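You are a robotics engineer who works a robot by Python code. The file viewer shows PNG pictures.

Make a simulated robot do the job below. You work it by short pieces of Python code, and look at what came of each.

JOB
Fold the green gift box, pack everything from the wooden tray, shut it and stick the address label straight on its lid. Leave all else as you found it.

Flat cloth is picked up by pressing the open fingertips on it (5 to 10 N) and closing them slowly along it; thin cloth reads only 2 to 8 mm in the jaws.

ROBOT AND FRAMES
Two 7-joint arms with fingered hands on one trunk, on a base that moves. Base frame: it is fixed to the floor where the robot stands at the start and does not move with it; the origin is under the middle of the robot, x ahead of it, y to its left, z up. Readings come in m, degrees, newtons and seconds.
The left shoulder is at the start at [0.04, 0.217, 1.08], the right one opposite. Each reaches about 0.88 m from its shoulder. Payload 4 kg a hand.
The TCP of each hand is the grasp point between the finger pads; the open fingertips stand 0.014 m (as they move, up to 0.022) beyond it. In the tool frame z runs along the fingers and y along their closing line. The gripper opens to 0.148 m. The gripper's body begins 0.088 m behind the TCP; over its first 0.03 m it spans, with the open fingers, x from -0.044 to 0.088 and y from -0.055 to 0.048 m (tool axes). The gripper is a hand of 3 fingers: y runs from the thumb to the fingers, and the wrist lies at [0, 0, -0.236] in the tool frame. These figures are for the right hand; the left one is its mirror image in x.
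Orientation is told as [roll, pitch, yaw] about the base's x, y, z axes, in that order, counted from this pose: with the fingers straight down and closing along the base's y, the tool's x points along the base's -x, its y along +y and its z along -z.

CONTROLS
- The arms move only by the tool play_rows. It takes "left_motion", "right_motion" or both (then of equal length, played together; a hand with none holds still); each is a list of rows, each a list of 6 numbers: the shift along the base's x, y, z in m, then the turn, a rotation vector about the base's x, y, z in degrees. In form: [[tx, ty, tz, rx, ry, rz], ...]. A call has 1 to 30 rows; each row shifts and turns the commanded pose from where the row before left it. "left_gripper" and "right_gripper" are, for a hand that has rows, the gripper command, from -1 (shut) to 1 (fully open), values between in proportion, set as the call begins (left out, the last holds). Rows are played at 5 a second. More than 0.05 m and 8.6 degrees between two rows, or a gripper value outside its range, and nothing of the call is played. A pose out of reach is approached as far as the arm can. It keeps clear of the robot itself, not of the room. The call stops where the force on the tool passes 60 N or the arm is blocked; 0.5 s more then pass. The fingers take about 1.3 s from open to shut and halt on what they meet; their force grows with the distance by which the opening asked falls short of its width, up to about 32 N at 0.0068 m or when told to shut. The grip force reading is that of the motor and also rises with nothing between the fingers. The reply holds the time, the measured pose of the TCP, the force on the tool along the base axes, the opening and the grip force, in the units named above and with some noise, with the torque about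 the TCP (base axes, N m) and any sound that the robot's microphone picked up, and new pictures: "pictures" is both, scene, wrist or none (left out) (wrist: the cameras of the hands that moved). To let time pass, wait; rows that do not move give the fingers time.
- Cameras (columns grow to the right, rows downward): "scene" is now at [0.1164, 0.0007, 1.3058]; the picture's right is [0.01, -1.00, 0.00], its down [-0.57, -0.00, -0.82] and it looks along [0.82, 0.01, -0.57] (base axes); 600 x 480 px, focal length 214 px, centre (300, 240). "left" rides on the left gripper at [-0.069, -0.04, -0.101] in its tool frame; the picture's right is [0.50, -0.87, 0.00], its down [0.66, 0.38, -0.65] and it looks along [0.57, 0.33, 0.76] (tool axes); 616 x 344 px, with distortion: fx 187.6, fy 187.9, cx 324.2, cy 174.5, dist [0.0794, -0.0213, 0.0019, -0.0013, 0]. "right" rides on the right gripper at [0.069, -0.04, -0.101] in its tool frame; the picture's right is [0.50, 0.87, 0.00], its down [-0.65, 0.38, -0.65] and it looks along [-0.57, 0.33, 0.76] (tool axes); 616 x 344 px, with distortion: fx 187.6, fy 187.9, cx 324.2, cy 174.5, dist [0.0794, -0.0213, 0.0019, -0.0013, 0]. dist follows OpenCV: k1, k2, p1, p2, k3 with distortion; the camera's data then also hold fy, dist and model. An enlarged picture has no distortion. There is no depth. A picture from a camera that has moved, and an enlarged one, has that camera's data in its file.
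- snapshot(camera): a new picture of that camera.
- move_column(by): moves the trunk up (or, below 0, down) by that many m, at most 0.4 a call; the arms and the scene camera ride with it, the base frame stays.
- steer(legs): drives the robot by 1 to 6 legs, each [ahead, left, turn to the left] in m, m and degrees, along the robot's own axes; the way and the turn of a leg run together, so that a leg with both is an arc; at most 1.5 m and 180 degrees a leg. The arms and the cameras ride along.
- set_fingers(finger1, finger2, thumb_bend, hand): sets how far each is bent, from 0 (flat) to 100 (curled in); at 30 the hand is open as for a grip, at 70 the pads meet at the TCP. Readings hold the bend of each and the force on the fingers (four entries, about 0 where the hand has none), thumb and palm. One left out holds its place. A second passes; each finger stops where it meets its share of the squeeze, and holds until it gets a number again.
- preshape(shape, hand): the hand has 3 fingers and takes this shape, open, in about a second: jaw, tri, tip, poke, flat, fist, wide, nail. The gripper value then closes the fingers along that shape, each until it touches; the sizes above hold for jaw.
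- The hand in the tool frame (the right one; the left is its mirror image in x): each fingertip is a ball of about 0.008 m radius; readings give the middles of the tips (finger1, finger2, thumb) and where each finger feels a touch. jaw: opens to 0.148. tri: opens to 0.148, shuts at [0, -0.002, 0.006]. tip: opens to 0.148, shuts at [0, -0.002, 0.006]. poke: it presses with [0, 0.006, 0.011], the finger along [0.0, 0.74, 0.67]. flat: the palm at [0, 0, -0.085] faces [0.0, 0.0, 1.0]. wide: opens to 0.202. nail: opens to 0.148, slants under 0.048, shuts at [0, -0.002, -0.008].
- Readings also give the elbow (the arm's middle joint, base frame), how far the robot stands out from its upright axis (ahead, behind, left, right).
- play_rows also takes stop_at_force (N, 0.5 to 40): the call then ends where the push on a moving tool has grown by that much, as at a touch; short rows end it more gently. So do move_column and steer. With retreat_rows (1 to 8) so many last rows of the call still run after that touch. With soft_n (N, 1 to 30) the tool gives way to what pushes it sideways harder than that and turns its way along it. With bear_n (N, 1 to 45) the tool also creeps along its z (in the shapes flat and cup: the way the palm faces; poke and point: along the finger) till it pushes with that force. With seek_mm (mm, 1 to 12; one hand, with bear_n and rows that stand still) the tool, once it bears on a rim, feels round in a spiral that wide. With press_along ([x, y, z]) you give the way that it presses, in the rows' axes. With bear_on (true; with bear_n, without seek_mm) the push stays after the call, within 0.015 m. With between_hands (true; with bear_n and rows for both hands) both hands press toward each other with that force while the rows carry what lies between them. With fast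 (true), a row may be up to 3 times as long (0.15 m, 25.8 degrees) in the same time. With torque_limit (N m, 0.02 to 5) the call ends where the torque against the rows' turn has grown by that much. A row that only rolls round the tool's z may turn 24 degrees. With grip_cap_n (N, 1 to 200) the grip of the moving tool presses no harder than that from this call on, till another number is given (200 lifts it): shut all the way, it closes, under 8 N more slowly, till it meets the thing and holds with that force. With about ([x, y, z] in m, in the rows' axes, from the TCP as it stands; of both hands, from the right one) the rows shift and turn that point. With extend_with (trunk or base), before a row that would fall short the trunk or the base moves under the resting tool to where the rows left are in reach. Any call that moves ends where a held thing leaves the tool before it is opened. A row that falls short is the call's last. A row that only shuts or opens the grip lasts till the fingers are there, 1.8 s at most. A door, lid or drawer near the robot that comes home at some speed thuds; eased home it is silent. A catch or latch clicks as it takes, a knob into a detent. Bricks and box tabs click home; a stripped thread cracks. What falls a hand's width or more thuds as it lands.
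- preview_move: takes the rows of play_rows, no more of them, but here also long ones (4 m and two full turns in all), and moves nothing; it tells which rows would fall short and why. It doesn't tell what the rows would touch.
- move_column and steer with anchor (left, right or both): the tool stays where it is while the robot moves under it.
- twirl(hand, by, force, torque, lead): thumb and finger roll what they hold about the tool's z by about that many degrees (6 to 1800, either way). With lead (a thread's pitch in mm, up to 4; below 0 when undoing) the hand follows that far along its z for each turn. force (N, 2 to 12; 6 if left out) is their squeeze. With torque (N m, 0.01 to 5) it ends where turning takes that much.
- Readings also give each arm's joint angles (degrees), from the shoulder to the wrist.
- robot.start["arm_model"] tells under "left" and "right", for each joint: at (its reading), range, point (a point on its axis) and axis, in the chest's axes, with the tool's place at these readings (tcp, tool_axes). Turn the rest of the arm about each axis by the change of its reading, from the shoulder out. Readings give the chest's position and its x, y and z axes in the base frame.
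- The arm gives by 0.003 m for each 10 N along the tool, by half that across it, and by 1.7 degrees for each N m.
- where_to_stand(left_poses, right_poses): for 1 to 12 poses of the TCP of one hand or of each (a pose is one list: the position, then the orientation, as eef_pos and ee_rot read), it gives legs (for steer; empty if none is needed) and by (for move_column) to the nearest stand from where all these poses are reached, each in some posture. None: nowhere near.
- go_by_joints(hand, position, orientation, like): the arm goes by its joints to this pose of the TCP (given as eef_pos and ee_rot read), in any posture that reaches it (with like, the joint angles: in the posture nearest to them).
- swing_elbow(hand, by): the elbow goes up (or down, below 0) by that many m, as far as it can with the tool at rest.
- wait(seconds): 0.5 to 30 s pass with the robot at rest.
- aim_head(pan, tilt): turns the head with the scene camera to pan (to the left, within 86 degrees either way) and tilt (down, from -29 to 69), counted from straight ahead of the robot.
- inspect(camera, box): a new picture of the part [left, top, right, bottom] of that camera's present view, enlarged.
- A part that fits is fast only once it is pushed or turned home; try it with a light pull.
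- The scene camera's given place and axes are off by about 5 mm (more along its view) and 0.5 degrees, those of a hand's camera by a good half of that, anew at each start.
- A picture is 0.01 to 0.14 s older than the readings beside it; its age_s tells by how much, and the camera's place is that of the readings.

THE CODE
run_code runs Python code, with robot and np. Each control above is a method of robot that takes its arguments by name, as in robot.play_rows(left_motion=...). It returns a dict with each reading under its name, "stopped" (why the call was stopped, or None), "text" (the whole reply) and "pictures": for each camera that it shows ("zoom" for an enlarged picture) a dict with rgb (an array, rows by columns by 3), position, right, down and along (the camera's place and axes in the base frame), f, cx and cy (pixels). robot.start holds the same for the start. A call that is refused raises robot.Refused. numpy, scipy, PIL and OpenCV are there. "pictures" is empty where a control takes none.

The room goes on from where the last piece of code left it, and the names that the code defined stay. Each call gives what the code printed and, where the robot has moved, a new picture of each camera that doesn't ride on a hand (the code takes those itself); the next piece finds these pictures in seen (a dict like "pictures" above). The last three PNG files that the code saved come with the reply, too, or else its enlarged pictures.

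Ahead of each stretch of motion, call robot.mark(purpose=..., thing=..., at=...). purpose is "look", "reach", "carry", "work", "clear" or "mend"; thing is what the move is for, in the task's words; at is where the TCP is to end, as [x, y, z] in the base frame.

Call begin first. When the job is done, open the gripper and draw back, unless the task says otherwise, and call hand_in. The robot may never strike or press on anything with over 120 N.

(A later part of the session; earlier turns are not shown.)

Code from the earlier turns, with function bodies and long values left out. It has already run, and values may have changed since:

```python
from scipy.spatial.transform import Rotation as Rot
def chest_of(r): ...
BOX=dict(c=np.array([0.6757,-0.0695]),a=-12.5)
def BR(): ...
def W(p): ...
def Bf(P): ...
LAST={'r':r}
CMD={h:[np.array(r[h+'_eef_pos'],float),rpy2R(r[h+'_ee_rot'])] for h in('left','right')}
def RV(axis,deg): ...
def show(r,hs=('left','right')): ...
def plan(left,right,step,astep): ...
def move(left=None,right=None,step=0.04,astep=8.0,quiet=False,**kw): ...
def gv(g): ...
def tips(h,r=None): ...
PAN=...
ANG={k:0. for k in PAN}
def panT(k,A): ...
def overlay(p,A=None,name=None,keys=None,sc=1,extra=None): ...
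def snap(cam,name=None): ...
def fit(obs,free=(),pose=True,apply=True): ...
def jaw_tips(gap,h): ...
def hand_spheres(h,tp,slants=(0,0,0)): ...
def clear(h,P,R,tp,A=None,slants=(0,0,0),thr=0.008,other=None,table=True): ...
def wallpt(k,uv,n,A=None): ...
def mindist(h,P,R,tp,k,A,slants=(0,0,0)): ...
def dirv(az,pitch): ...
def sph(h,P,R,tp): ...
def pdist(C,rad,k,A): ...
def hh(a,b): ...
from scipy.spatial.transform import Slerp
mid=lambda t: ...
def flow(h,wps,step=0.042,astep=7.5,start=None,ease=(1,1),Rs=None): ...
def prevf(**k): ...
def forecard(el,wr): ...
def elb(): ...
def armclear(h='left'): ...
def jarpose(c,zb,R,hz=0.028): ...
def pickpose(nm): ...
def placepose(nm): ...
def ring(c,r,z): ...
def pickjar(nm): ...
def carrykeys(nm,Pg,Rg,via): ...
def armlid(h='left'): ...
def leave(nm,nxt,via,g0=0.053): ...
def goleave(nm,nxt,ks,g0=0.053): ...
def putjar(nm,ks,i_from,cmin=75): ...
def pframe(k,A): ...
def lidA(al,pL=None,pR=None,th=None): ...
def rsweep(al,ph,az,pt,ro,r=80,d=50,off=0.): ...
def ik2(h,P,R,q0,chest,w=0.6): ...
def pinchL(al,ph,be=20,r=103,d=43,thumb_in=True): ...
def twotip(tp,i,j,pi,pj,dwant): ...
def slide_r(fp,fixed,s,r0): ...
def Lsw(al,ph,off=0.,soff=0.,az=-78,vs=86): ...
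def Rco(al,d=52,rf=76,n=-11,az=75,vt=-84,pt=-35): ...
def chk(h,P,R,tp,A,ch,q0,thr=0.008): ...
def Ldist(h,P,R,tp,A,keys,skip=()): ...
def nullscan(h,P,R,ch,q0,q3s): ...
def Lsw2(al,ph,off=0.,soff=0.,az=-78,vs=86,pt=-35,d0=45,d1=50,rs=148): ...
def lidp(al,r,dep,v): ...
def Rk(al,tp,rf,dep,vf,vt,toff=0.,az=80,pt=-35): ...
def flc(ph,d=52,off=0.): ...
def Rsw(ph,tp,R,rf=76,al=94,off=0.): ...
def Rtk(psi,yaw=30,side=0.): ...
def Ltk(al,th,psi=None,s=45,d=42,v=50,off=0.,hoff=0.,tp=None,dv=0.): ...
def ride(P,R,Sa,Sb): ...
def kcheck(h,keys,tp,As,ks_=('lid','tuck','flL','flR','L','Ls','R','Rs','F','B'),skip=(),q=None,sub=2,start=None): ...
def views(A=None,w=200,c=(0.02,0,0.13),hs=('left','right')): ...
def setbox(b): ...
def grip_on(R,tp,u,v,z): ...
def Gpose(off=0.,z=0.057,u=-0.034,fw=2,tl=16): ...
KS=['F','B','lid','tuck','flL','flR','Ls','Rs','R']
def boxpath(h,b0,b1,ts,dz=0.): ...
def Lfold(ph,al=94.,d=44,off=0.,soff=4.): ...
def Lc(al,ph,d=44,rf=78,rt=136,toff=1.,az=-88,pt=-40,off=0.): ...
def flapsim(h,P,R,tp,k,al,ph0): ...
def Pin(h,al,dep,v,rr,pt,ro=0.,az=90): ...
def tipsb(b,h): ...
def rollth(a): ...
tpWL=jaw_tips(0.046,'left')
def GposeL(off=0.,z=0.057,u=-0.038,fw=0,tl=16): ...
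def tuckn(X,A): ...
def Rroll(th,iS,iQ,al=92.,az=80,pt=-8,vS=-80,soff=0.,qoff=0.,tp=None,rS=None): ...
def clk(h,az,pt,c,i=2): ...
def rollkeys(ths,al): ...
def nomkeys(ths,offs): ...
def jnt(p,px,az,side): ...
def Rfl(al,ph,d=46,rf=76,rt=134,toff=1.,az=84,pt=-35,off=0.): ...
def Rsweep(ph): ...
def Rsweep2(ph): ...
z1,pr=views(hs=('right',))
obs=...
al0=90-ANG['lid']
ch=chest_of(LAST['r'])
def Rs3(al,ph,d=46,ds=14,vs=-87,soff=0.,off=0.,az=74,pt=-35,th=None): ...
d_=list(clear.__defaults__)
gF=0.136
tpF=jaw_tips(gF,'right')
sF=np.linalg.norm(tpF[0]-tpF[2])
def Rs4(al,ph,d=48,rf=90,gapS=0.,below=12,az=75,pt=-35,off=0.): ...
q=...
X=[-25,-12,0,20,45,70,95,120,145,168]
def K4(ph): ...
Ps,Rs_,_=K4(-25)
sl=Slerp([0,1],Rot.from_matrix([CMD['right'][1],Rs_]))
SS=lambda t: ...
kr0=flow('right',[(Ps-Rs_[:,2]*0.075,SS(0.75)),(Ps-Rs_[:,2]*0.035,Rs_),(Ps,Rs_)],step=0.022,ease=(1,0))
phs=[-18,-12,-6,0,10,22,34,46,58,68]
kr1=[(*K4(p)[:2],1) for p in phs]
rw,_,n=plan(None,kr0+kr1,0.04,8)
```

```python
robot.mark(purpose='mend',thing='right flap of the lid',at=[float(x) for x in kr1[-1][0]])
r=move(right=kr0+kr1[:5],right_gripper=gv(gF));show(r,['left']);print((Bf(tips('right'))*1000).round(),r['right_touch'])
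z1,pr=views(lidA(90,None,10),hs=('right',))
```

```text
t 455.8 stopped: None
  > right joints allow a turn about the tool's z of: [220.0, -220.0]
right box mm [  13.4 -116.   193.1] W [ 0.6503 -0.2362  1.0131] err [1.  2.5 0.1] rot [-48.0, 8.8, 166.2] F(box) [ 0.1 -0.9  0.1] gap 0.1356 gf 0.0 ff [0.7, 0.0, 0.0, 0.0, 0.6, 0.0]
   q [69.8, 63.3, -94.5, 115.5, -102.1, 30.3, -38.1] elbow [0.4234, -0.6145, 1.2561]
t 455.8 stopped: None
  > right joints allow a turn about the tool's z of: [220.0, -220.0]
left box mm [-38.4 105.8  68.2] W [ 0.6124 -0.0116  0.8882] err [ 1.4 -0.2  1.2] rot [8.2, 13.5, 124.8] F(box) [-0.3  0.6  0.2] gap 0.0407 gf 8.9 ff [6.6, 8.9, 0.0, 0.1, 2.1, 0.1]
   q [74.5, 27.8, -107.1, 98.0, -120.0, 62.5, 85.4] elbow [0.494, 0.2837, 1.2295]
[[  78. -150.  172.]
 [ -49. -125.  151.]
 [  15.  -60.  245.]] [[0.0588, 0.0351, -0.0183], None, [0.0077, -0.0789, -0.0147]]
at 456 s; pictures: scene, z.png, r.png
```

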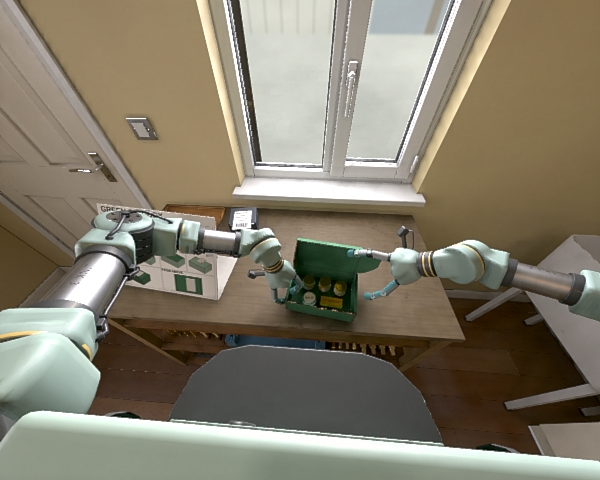

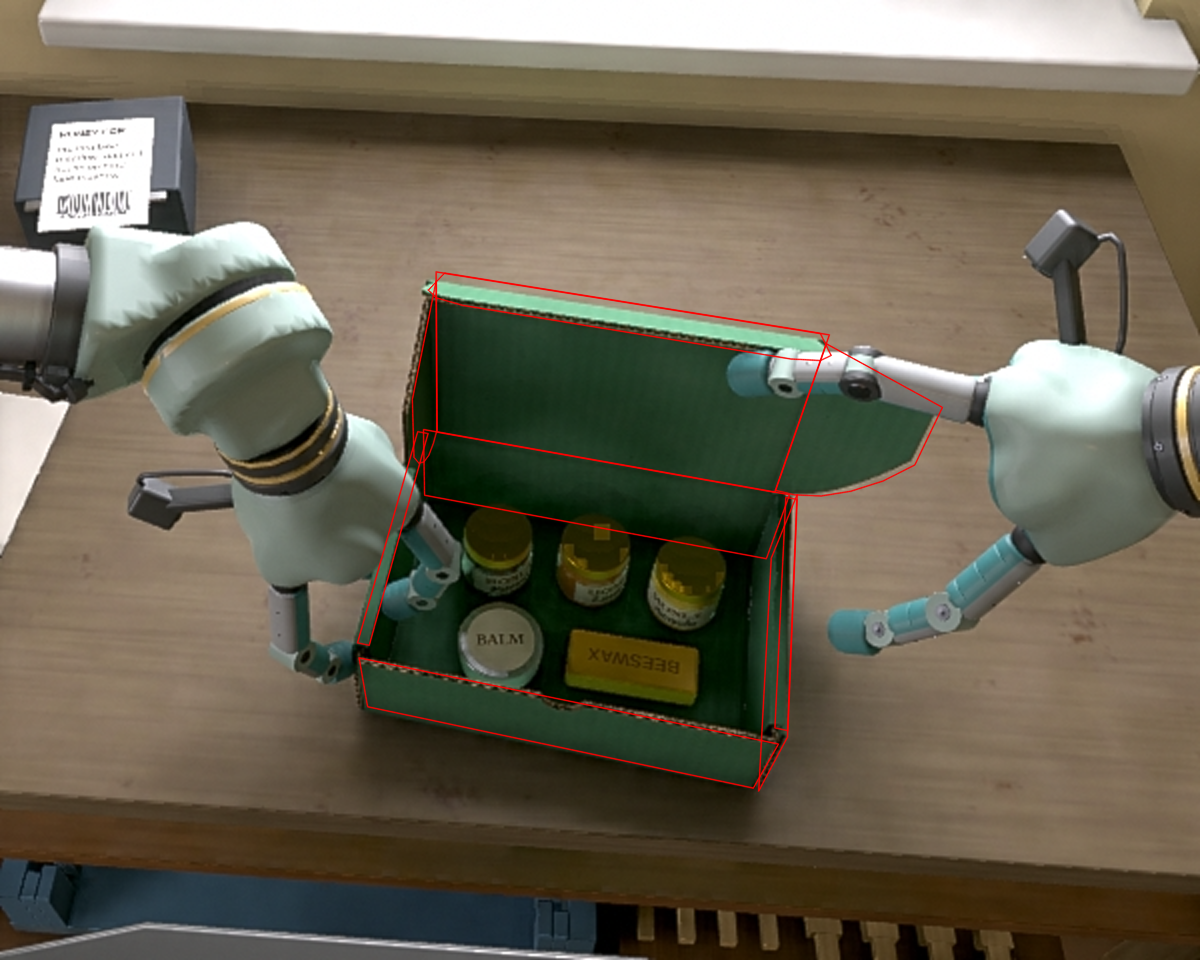

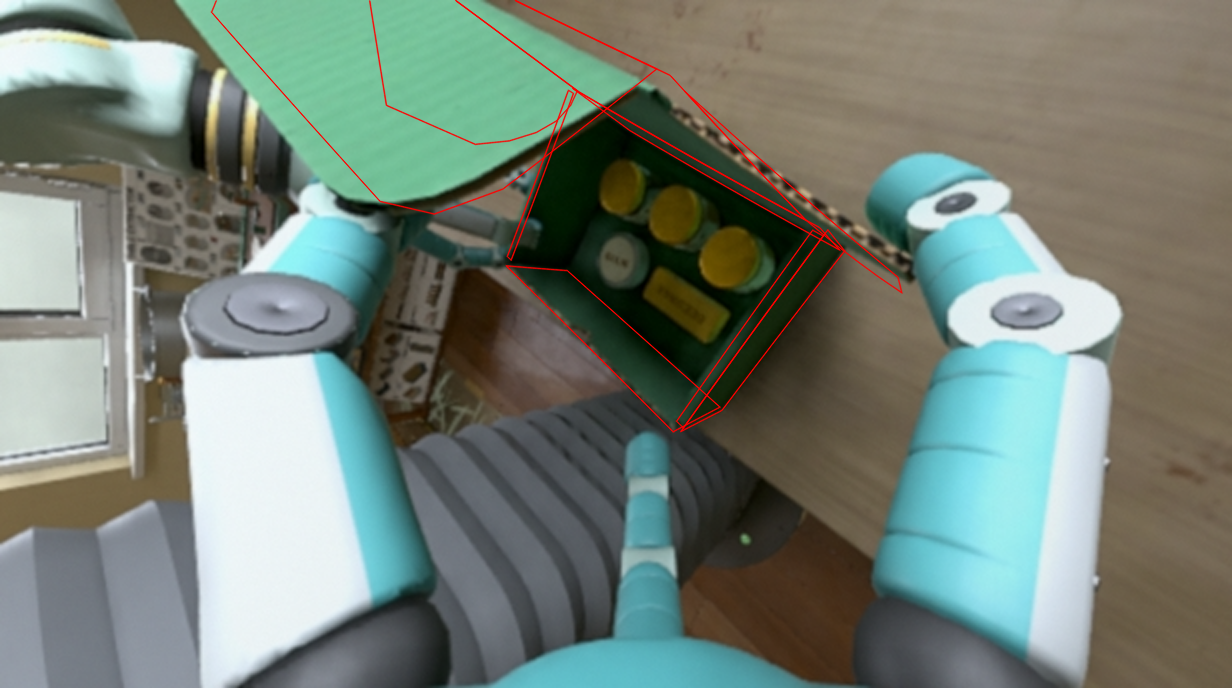

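```python
r=move(right=kr1[5:]);show(r,['left']);print((Bf(tips('right'))*1000).round(),r['right_touch'])
z1,pr=views(lidA(90,None,68),hs=('right',))
```

```text
t 457.5 stopped: None
  > right joints allow a turn about the tool's z of: [230.0, -230.0]
right box mm [-14.7 -84.  196.1] W [ 0.6243 -0.2025  1.0161] err [ 0.2 -0.7  1.4] rot [-45.6, -3.5, 151.5] F(box) [ 0.  -2.1  0.1] gap 0.1365 gf 0.0 ff [2.7, 0.0, 0.0, 0.0, 0.5, 0.1]
   q [65.3, 60.0, -88.8, 124.6, -130.3, 41.0, 4.9] elbow [0.4311, -0.6003, 1.2396]
t 457.5 stopped: None
  > right joints allow a turn about the tool's z of: [230.0, -230.0]
left box mm [-38.4 106.2  68.2] W [ 0.6124 -0.0112  0.8882] err [1.4 0.2 1.2] rot [8.0, 13.4, 125.0] F(box) [-1.   2.   0.1] gap 0.0407 gf 9.6 ff [6.9, 8.6, 0.0, 0.0, 3.7, 0.0]
   q [74.5, 27.8, -107.2, 98.0, -120.0, 62.5, 85.4] elbow [0.494, 0.2837, 1.2295]
[[  35. -132.  160.]
 [ -85.  -75.  168.]
 [  12.  -33.  246.]] [[0.0614, 0.0372, 0.0079], None, [0.0059, -0.0814, -0.0222]]
at 458 s; pictures: scene, z.png, r.png
```

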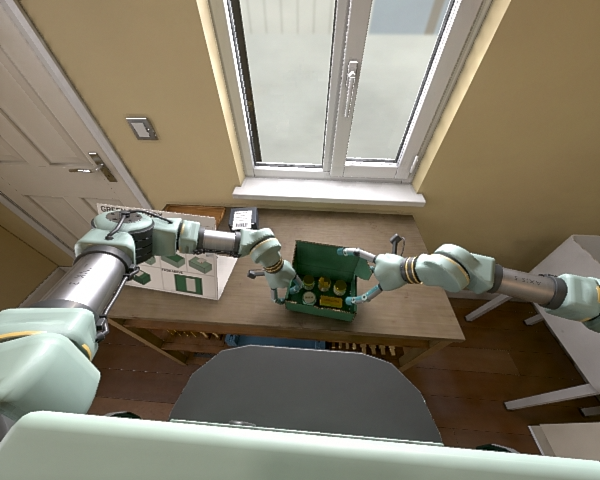

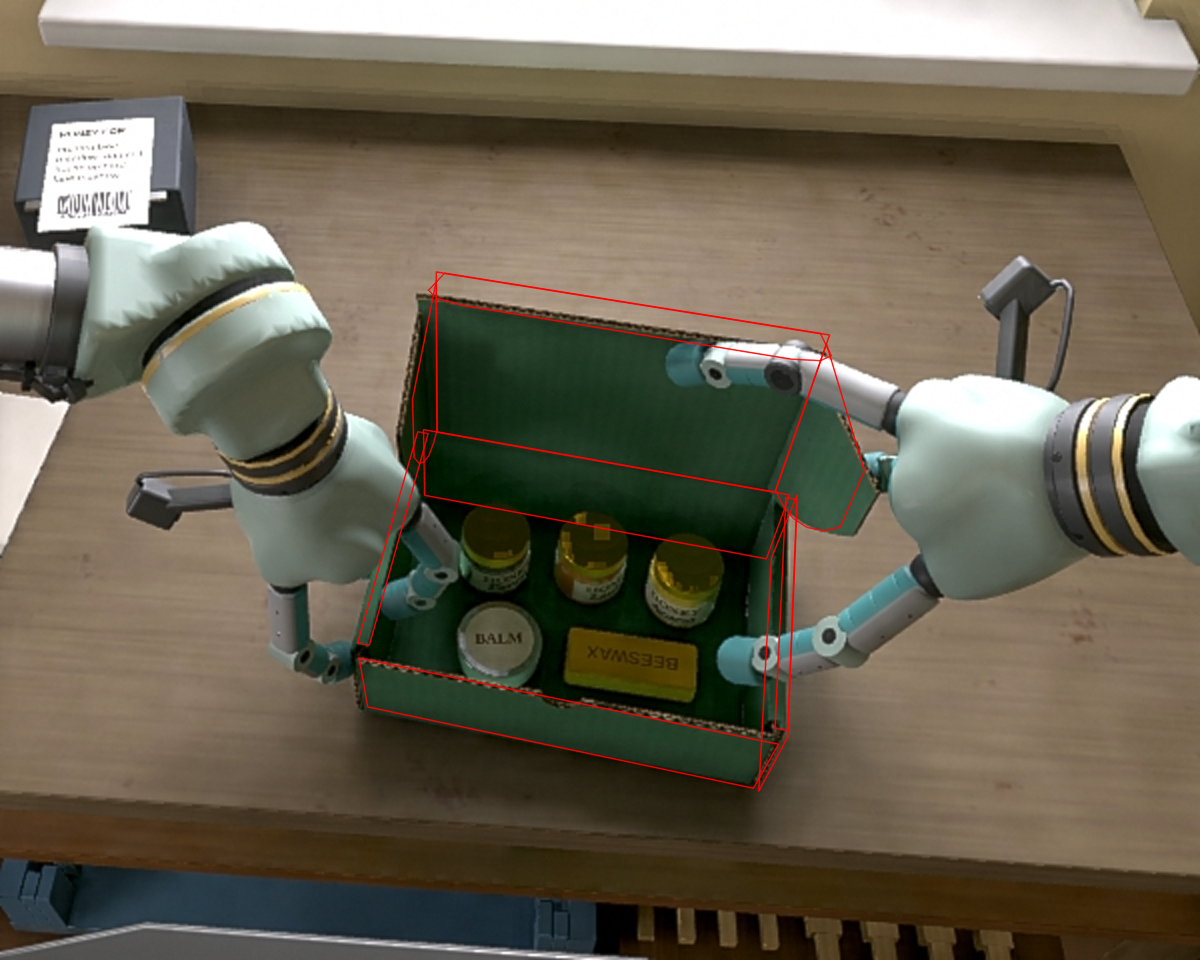

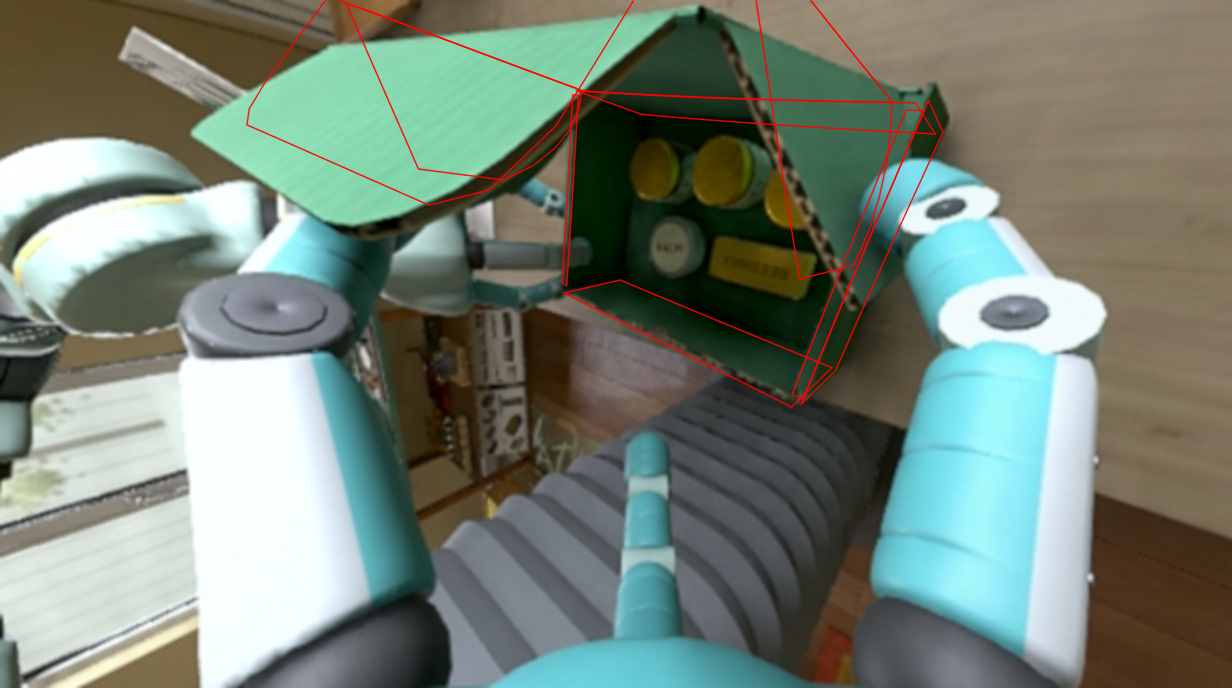

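```python
ANG['flR']=58
obs=[(z1,'F',(-147,110.5),(362,658),2),(z1,'F',(-147,-110.5),(779,735),2),(z1,'L',(-75,113.5),(361,706),2),(z1,'R',(-75,-113.5),(759,787),2),
(z1,'flR',(261.5,-166),(878,487),2),(z1,'flR',(210,-166),(854,534),2),(pr,'flR',(261.5,-166),(853,308),2),(pr,'lid',(290,-102),(703,12),2),(pr,'lid',(290,102),(330,46),2),(pr,'tuck',(356.5,77),(192,133),2),(pr,'F',(-147,110.5),(566,291),2)]
fit(obs,free=('lid','tuck','flR'));print((Bf(tips('right'))*1000).round())
th_rest=54;b0=dict(c=BOX['c'].copy(),a=BOX['a']);Hc=np.array(W([-0.038,0.11,0]))[:2]
def yawed(b,da): 
    return dict(c=Hc+RV([0,0,1],da)[:2,:2]@(b['c']-Hc),a=b['a']+da)
X=[58,75,95,120,145,160,170]
def K5(ph):
    I=lambda y:float(np.interp(ph,X,y));setbox(yawed(b0,I([0,0.3,1,2,3.2,4,4.5])));t0=ANG['tuck'];ANG['tuck']=I([t0,46,52,54,54,54,54])
    P,R,A=Rs4(I([83.5,85,86,88,92,96,98]),ph,d=I([41,44,46,46,46,46,46]),rf=I([86,84,80,74,68,65,63]),gapS=I([0,0,2,8,12,14,14]),az=I([75,74,72,70,68,66,64]))
    o=(Ldist('right',P,R,tpF,A,['flR','lid'],('f1tip',))[:2],hh(sph('right',P,R,tpF),sph('left',*CMD['left'],tpWL))[0]);setbox(b0);ANG['tuck']=t0;return P,R,o
phs=[68,80,93,106,119,131,142,152,160,166,170];kr1=[]
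for p in phs:
    P,R,o=K5(p);kr1.append((P,R,1));print(p,(Bf(P+tpF@R.T)*1000).round().astype(int).tolist(),o)
prevf(right=kr1)
```

```text
pose [ 0.6464 -0.1191] -2.62 {'lid': 7.6, 'tuck': 29.8, 'flR': 56.8} res mm [1.1 0.8 1.1 1.8 2.3 1.1 2.4 1.  2.2 2.5 2.3]
[[  31. -133.  160.]
 [ -88.  -74.  168.]
 [  10.  -34.  246.]]
68 [[31, -128, 155], [-90, -79, 171], [7, -42, 252]] ((np.float64(6.0), np.str_('f13')), 137)
80 [[27, -120, 154], [-93, -68, 166], [4, -29, 246]] ((np.float64(6.2), np.str_('f13')), 123)
93 [[26, -109, 151], [-94, -56, 163], [3, -18, 243]] ((np.float64(6.2), np.str_('f13')), 111)
106 [[28, -98, 149], [-92, -46, 160], [3, -9, 243]] ((np.float64(6.2), np.str_('f13')), 104)
119 [[33, -87, 147], [-89, -38, 157], [3, -2, 243]] ((np.float64(5.8), np.str_('f13')), 98)
131 [[41, -77, 146], [-82, -30, 156], [8, 4, 245]] ((np.float64(5.2), np.str_('f13')), 89)
142 [[49, -68, 144], [-75, -25, 154], [13, 7, 246]] ((np.float64(4.5), np.str_('f13')), 82)
152 [[59, -61, 143], [-66, -21, 153], [20, 8, 248]] ((np.float64(3.6), np.str_('f13')), 74)
160 [[67, -55, 142], [-58, -17, 153], [27, 8, 250]] ((np.float64(2.8), np.str_('f13')), 69)
166 [[73, -52, 140], [-53, -15, 152], [31, 7, 250]] ((np.float64(2.1), np.str_('f13')), 65)
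170 [[78, -50, 139], [-49, -14, 151], [35, 6, 251]] ((np.float64(1.7), np.str_('f13')), 63)
every row is in reach
at 458 s; pictures: scene
```

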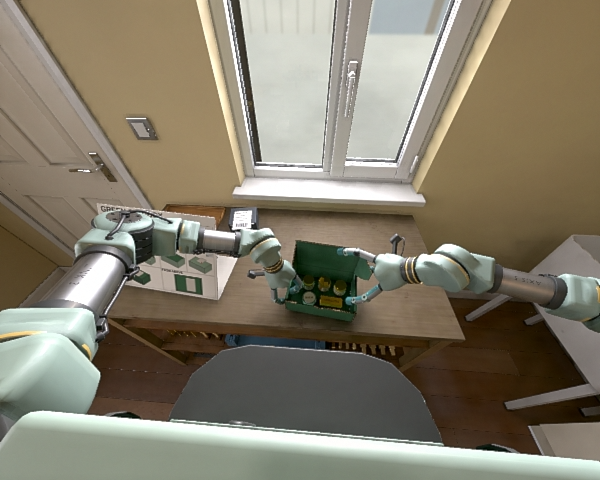

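```python
robot.mark(purpose='work',thing='right flap of the lid',at=[float(x) for x in kr1[-1][0]])
r=move(right=kr1[:8]);show(r,['left']);print((Bf(tips('right'))*1000).round(),r['right_touch'])
setbox(yawed(b0,3.5));ANG['tuck']=54
z1,pr=views(lidA(94,None,152),hs=('right',))
```

```text
t 460.2 stopped: None
  > right joints allow a turn about the tool's z of: [260.0, -230.0]
right box mm [  4.1 -32.  185.8] W [ 0.649  -0.1513  1.0058] err [ 1.3 -2.7  1.5] rot [-61.6, -4.4, 159.4] F(box) [-1.  -0.5 -0.3] gap 0.136 gf 0.0 ff [1.9, 0.1, 0.0, 0.0, 0.1, 0.1]
   q [67.0, 53.5, -100.3, 111.7, -99.4, 9.1, -16.2] elbow [0.4624, -0.5799, 1.2292]
t 460.2 stopped: None
  > right joints allow a turn about the tool's z of: [260.0, -230.0]
left box mm [-38.2 106.1  68.3] W [ 0.613  -0.0114  0.8883] err [2.  0.  1.3] rot [8.1, 13.6, 125.3] F(box) [ 1.8  0.4 -0.5] gap 0.0414 gf 11.8 ff [2.7, 11.2, 0.1, 0.0, 8.6, 0.0]
   q [74.2, 27.8, -107.1, 97.9, -120.5, 62.3, 86.2] elbow [0.494, 0.2837, 1.2295]
[[ 59. -62. 145.]
 [-65. -22. 154.]
 [ 22.   6. 249.]] [[0.0721, 0.0362, 0.0143], None, None]
at 460 s; pictures: scene, z.png, r.png
```

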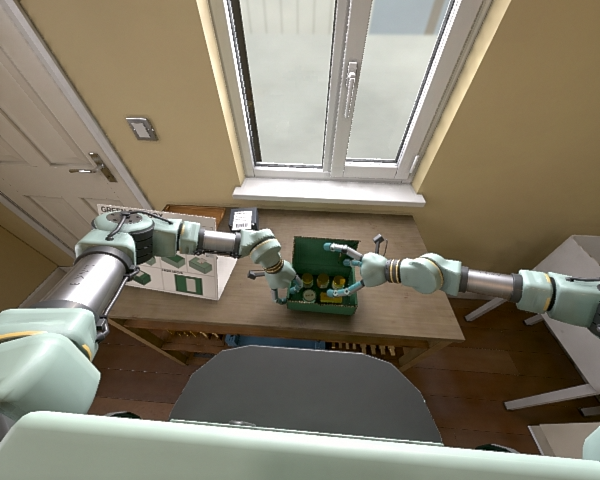

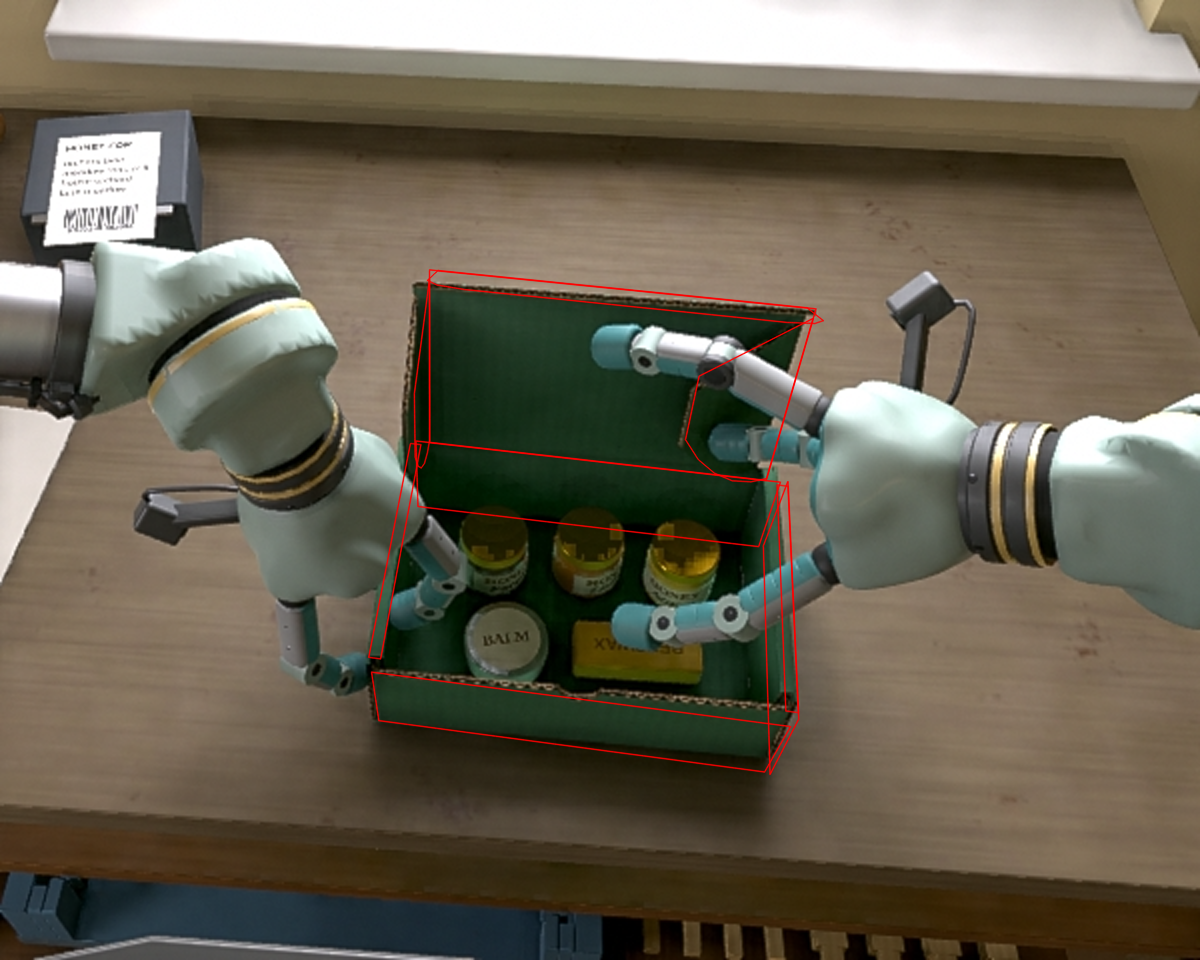

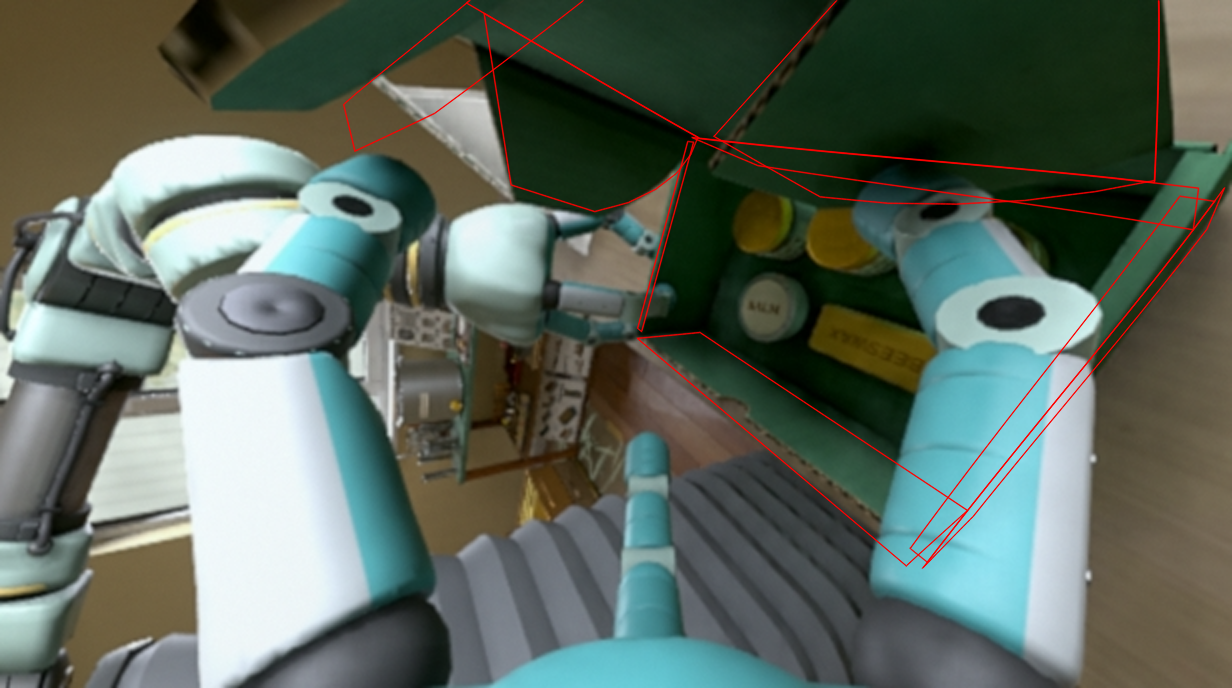

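```python
ANG.update(flR=148,tuck=42,lid=0)
obs=[(z1,'F',(-147,110.5),(375,671),2),(z1,'F',(-147,-110.5),(790,707),2),(z1,'L',(-75,113.5),(376,719),2),(z1,'R',(-75,-113.5),(772,759),2),
(z1,'flR',(261.5,-166),(697,376),2),(z1,'flR',(210,-166),(681,445),2),(pr,'flR',(210,-166),(714,165),2),(pr,'F',(-147,110.5),(637,337),2),(pr,'flL',(261.5,166),(512,184),2),(pr,'flL',(283,102),(474,42),2),(pr,'tuck',(356.5,77),(312,108),2),(z1,'tuck',(356.5,-77),(778,311),2)]
fit(obs,free=('lid','tuck','flR','flL'));print((Bf(tips('right'))*1000).round())
b0=dict(c=BOX['c'].copy(),a=BOX['a']);al1=90-ANG['lid'];ph1=ANG['flR'];Rk_,t_=panT('flR',ANG);print(((Bf(tips('right')[0])-t_)@Rk_*1000).round(1)-[146.5,-102,0])
```

```text
pose [ 0.6572 -0.1124] 3.54 {'lid': -0.3, 'tuck': 44.4, 'flR': 152.8, 'flL': 71.8} res mm [ 3.   1.5  3.4  2.7  6.3  7.2 32.6  1.5  6.2  1.8  3.3  1.9]
[[ 41. -74. 145.]
 [-78. -21. 154.]
 [ 11.  -2. 249.]]
[ 69.9 -40.9 -15.3]
at 460 s; pictures: none, as the robot has not moved
```

```python
obs[6]=(pr,'flR',(261.5,-166),(714,165),2);ANG['flL']=91
fit(obs,free=('lid','tuck','flR','flL'));print((Bf(tips('right'))*1000).round())
b0=dict(c=BOX['c'].copy(),a=BOX['a']);al1=90-ANG['lid'];ph1=ANG['flR'];Rk_,t_=panT('flR',ANG);print(((Bf(tips('right')[0])-t_)@Rk_*1000).round(1)-[146.5,-102,0]);overlay(pr,None,'r.png',KS,sc=2)
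```

```text
pose [ 0.6588 -0.1152] 2.98 {'lid': 1.0, 'tuck': 41.9, 'flR': 149.8, 'flL': 68.3} res mm [1.1 1.2 0.3 1.1 4.9 1.7 1.9 1.  4.4 2.4 2.3 2.7]
[[ 40. -70. 145.]
 [-79. -19. 154.]
 [ 10.   1. 249.]]
[ 70.7 -44.2 -10.7]
at 460 s; pictures: r.png
```

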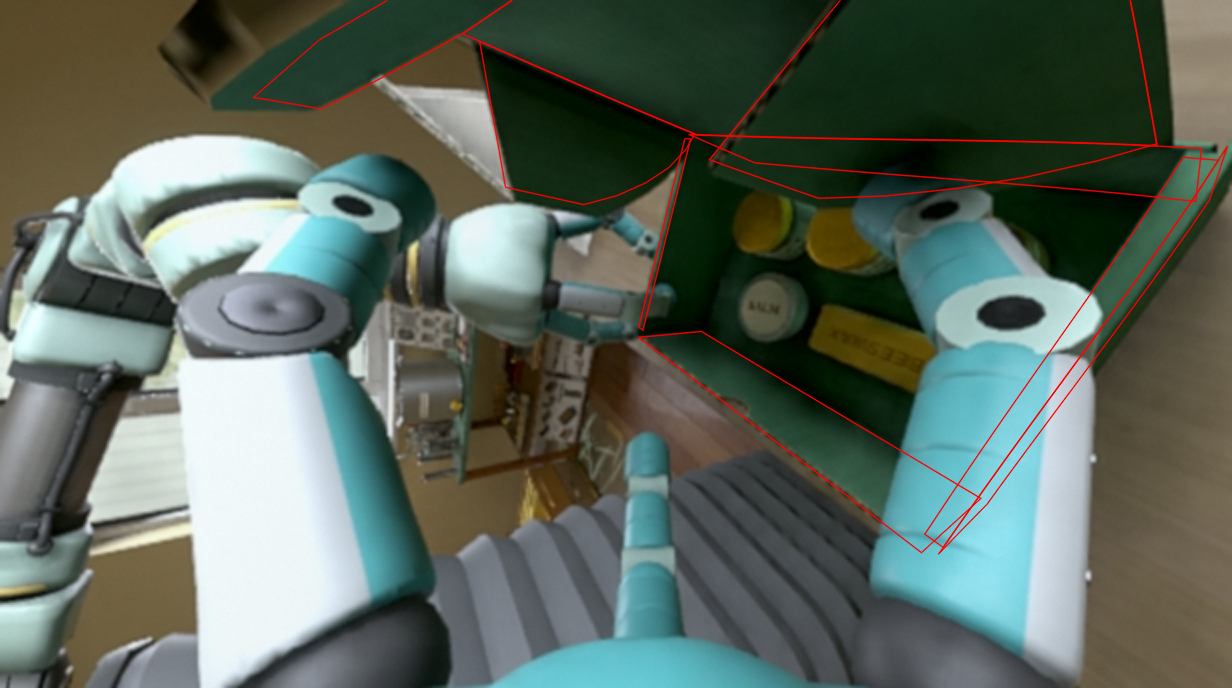

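```python
for k,v in PAN.items(): print(k,v[:3],(np.array(v[3])*1000).round(1).tolist() if np.abs(np.array(v[3])).max()<2 else np.array(v[3]).tolist())
```

```text
base (None, None, None) [[-74.0, -113.5], [74.0, -113.5], [74.0, 113.5], [-74.0, 113.5]]
F ('base', (-74, 0), (0, 1, 0)) [[-74.0, -110.5], [-147.0, -110.5], [-147.0, 110.5], [-74.0, 110.5]]
B ('base', (74, 0), (0, -1, 0)) [[74.0, -110.5], [146.5, -110.5], [146.5, 110.5], [74.0, 110.5]]
lid ('B', (146.5, 0), (0, -1, 0)) [[146.5, -102.0], [290.0, -102.0], [290.0, 102.0], [146.5, 102.0]]
tuck ('lid', (290, 0), (0, -1, 0)) [[290.0, -97.5], [336.0, -97.5], [350.0, -91.0], [356.5, -77.0], [356.5, 77.0], [350.0, 91.0], [336.0, 97.5], [290.0, 97.5]]
eFL ('F', (0, 110.5), (1, 0, 0)) [[-77.0, 110.5], [-77.0, 176.0], [-81.0, 180.0], [-130.0, 180.0], [-143.0, 154.0], [-146.0, 110.5]]
eBL ('B', (0, 110.5), (1, 0, 0)) [[76.5, 110.5], [76.5, 176.0], [80.5, 180.0], [128.5, 180.0], [141.0, 154.0], [144.0, 110.5]]
flL ('lid', (0, 102), (1, 0, 0)) [[148.5, 102.0], [150.0, 113.0], [157.0, 127.0], [170.0, 141.0], [188.0, 154.5], [210.0, 166.0], [261.5, 166.0], [283.0, 102.0]]
L ('base', (0, 113.5), (1, 0, 0)) [[-75.0, 113.5], [-75.0, 186.5], [75.0, 186.5], [75.0, 113.5]]
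Ls ('L', (0, 186.5), (1, 0, 0)) [[-71.5, 186.5], [-71.5, 193.0], [71.5, 193.0], [71.5, 186.5]]
Li ('Ls', (0, 193), (1, 0, 0)) [[-71.5, 193.0], [-68.5, 264.0], [68.5, 264.0], [71.5, 193.0]]
eFR ('F', (0, -110.5), (-1, 0, 0)) [[-77.0, -110.5], [-77.0, -176.0], [-81.0, -180.0], [-130.0, -180.0], [-143.0, -154.0], [-146.0, -110.5]]
eBR ('B', (0, -110.5), (-1, 0, 0)) [[76.5, -110.5], [76.5, -176.0], [80.5, -180.0], [128.5, -180.0], [141.0, -154.0], [144.0, -110.5]]
flR ('lid', (0, -102), (-1, 0, 0)) [[148.5, -102.0], [150.0, -113.0], [157.0, -127.0], [170.0, -141.0], [188.0, -154.5], [210.0, -166.0], [261.5, -166.0], [283.0, -102.0]]
R ('base', (0, -113.5), (-1, 0, 0)) [[-75.0, -113.5], [-75.0, -186.5], [75.0, -186.5], [75.0, -113.5]]
Rs ('R', (0, -186.5), (-1, 0, 0)) [[-71.5, -186.5], [-71.5, -193.0], [71.5, -193.0], [71.5, -186.5]]
Ri ('Rs', (0, -193), (-1, 0, 0)) [[-71.5, -193.0], [-68.5, -264.0], [68.5, -264.0], [71.5, -193.0]]
at 460 s; pictures: none, as the robot has not moved
```

```python
ANG['flL']=91
V=views()
s=snap('scene','s.png')
print(tpF, sF, tpWL)
print((Bf(tips('right'))*1000).round(1))
show(LAST['r'])
overlay(V[0],None,'z.png',KS,sc=2);overlay(V[1],None,'l.png',KS,sc=2);overlay(V[2],None,'r.png',KS,sc=2)
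```

```text
[[ 0.0658  0.038   0.006 ]
 [-0.0658  0.038   0.006 ]
 [ 0.     -0.076   0.006 ]] 0.13163489604204504 [[-0.0268  0.0155  0.006 ]
 [ 0.0268  0.0155  0.006 ]
 [ 0.     -0.031   0.006 ]]
[[ 39.9 -70.2 144.7]
 [-79.1 -19.3 154.4]
 [  9.5   0.8 249.3]]
t 460.2 stopped: None
  > right joints allow a turn about the tool's z of: [260.0, -230.0]
left box mm [-40.3 106.1  68.3] W [ 0.613  -0.0114  0.8883] err [2.  0.  1.3] rot [8.1, 13.6, 125.3] F(box) [ 1.8  0.2 -0.5] gap 0.0414 gf 11.8 ff [2.7, 11.2, 0.1, 0.0, 8.6, 0.0]
   q [74.2, 27.8, -107.1, 97.9, -120.5, 62.3, 86.2] elbow [0.494, 0.2837, 1.2295]
right box mm [-11.6 -35.5 185.8] W [ 0.649  -0.1513  1.0058] err [ 1.3 -2.7  1.5] rot [-61.6, -4.4, 159.4] F(box) [-1.  -0.4 -0.3] gap 0.136 gf 0.0 ff [1.9, 0.1, 0.0, 0.0, 0.1, 0.1]
   q [67.0, 53.5, -100.3, 111.7, -99.4, 9.1, -16.2] elbow [0.4624, -0.5799, 1.2292]
at 460 s; pictures: z.png, l.png, r.png
```

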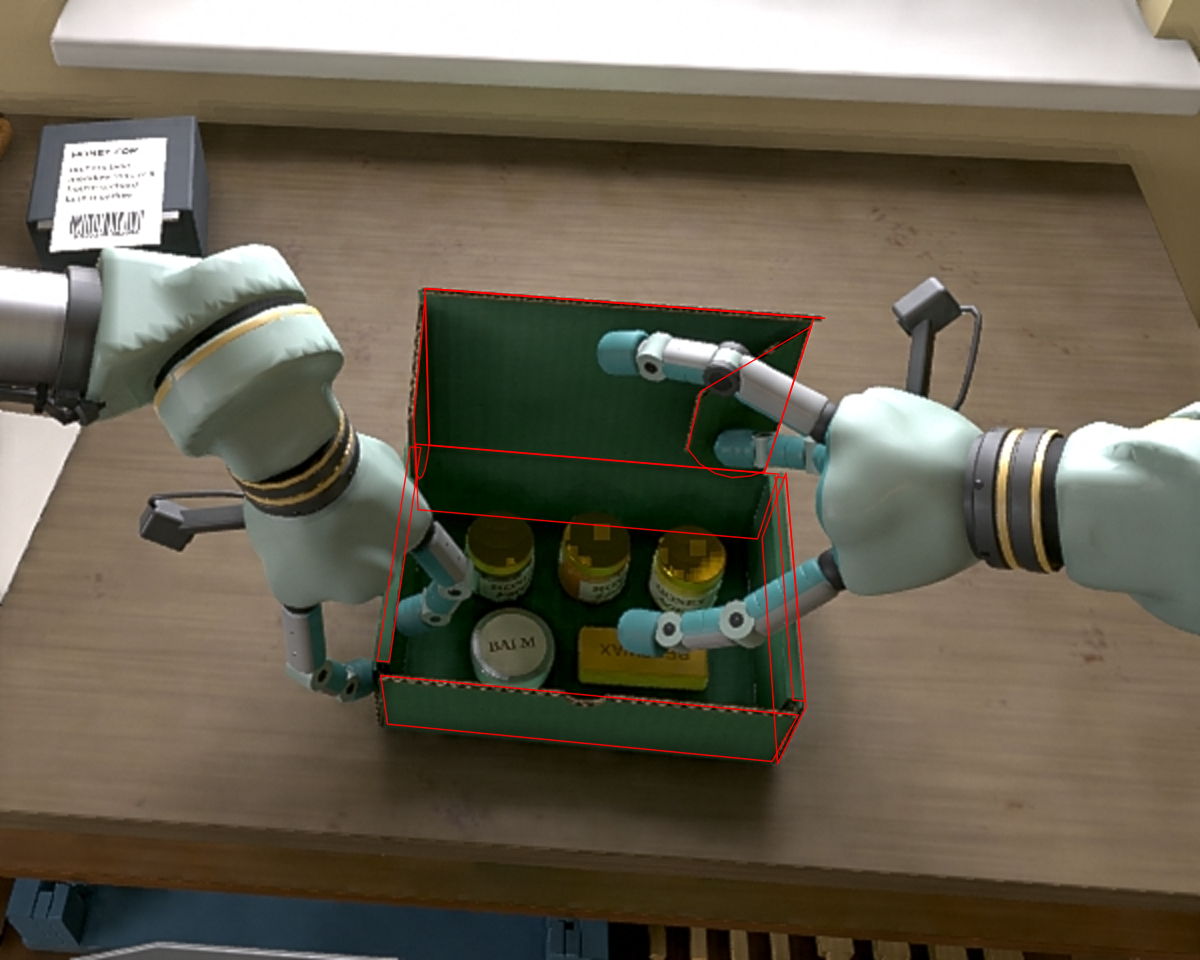

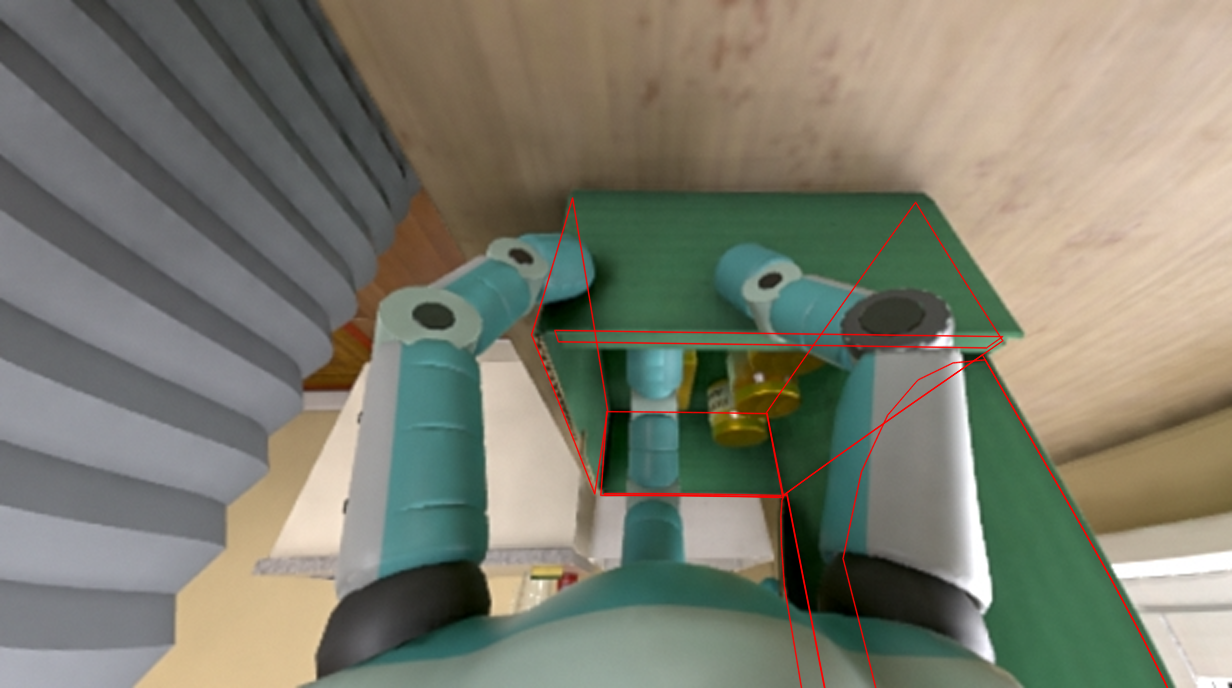

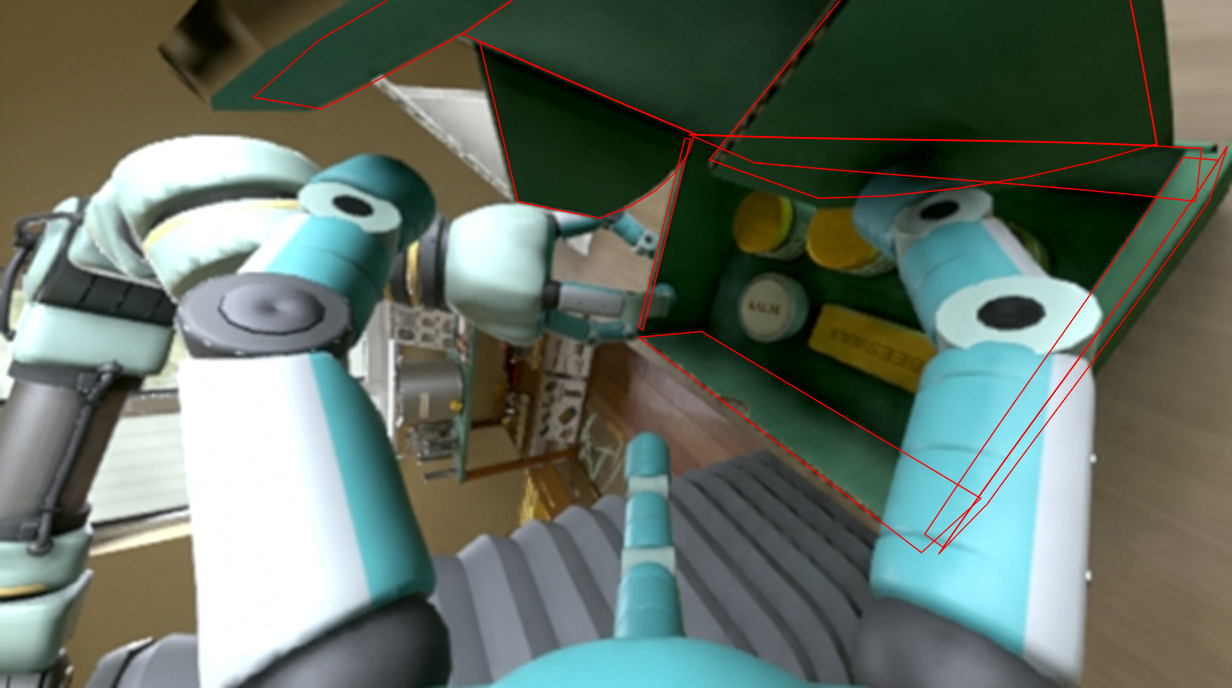

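```python
P0,R0_=CMD['right'];b1=dict(c=BOX['c'].copy(),a=BOX['a'])
d=BR()@np.array([0.024,0.010,0.0])
ks=[(P0+d*t,R0_,1) for t in (0.18,0.45,0.72,0.92,1.0)]
q=kcheck('right',ks,tpF,[lidA(a,91,p,42) for a,p in zip((90,91,93,94,95),(153,158,163,166,168))],skip=('f1tip',))
prevf(right=ks)
```

```text
0 [-8, -31, 184] 4.1 f13 flR card  [66, 52, -100, 110, -93, 10, -23] 0
1 [-2, -28, 184] 1.5 f13 flR card  [66, 52, -98, 109, -90, 10, -26] 0
2 [4, -26, 184] 0.1 f13 flR card  [66, 51, -97, 107, -88, 11, -29] 0
3 [9, -24, 184] -1.9 f13 flR card  [65, 50, -96, 106, -86, 12, -31] 0
4 [11, -23, 184] -1.4 f13 flR card  [65, 50, -96, 106, -86, 13, -32] 0
every row is in reach
at 460 s; pictures: scene
```

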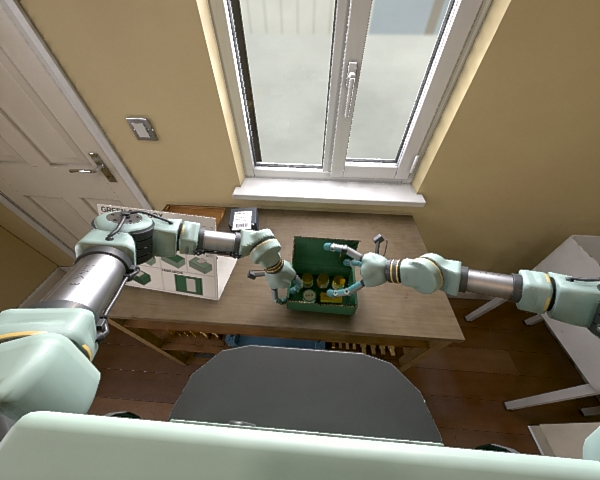

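```python
robot.mark(purpose='work',thing='right dust flap of the lid',at=[float(x) for x in ks[-1][0]])
r=move(right=ks)
print((Bf(tips('right'))*1000).round(1))
V=views(lidA(94,91,167,42))
```

```text
t 461.8 stopped: None
  > right joints allow a turn about the tool's z of: [360.0, -140.0]
right box mm [ 11.4 -24.3 183.3] W [ 0.6714 -0.1389  1.0033] err [ 0.3 -1.5 -1. ] rot [-61.6, -4.5, 159.4] F(box) [-2.4 -0.6  0.9] gap 0.1363 gf 0.0 ff [1.9, 0.0, 0.0, 0.0, 0.0, 0.0]
   q [67.2, 50.4, -98.7, 107.1, -87.3, 10.7, -28.1] elbow [0.475, -0.5596, 1.2243]
[[ 64.3 -61.2 141.3]
 [-56.1  -8.  152. ]
 [ 32.6  12.  246.8]]
at 462 s; pictures: scene, z.png, l.png, r.png
```

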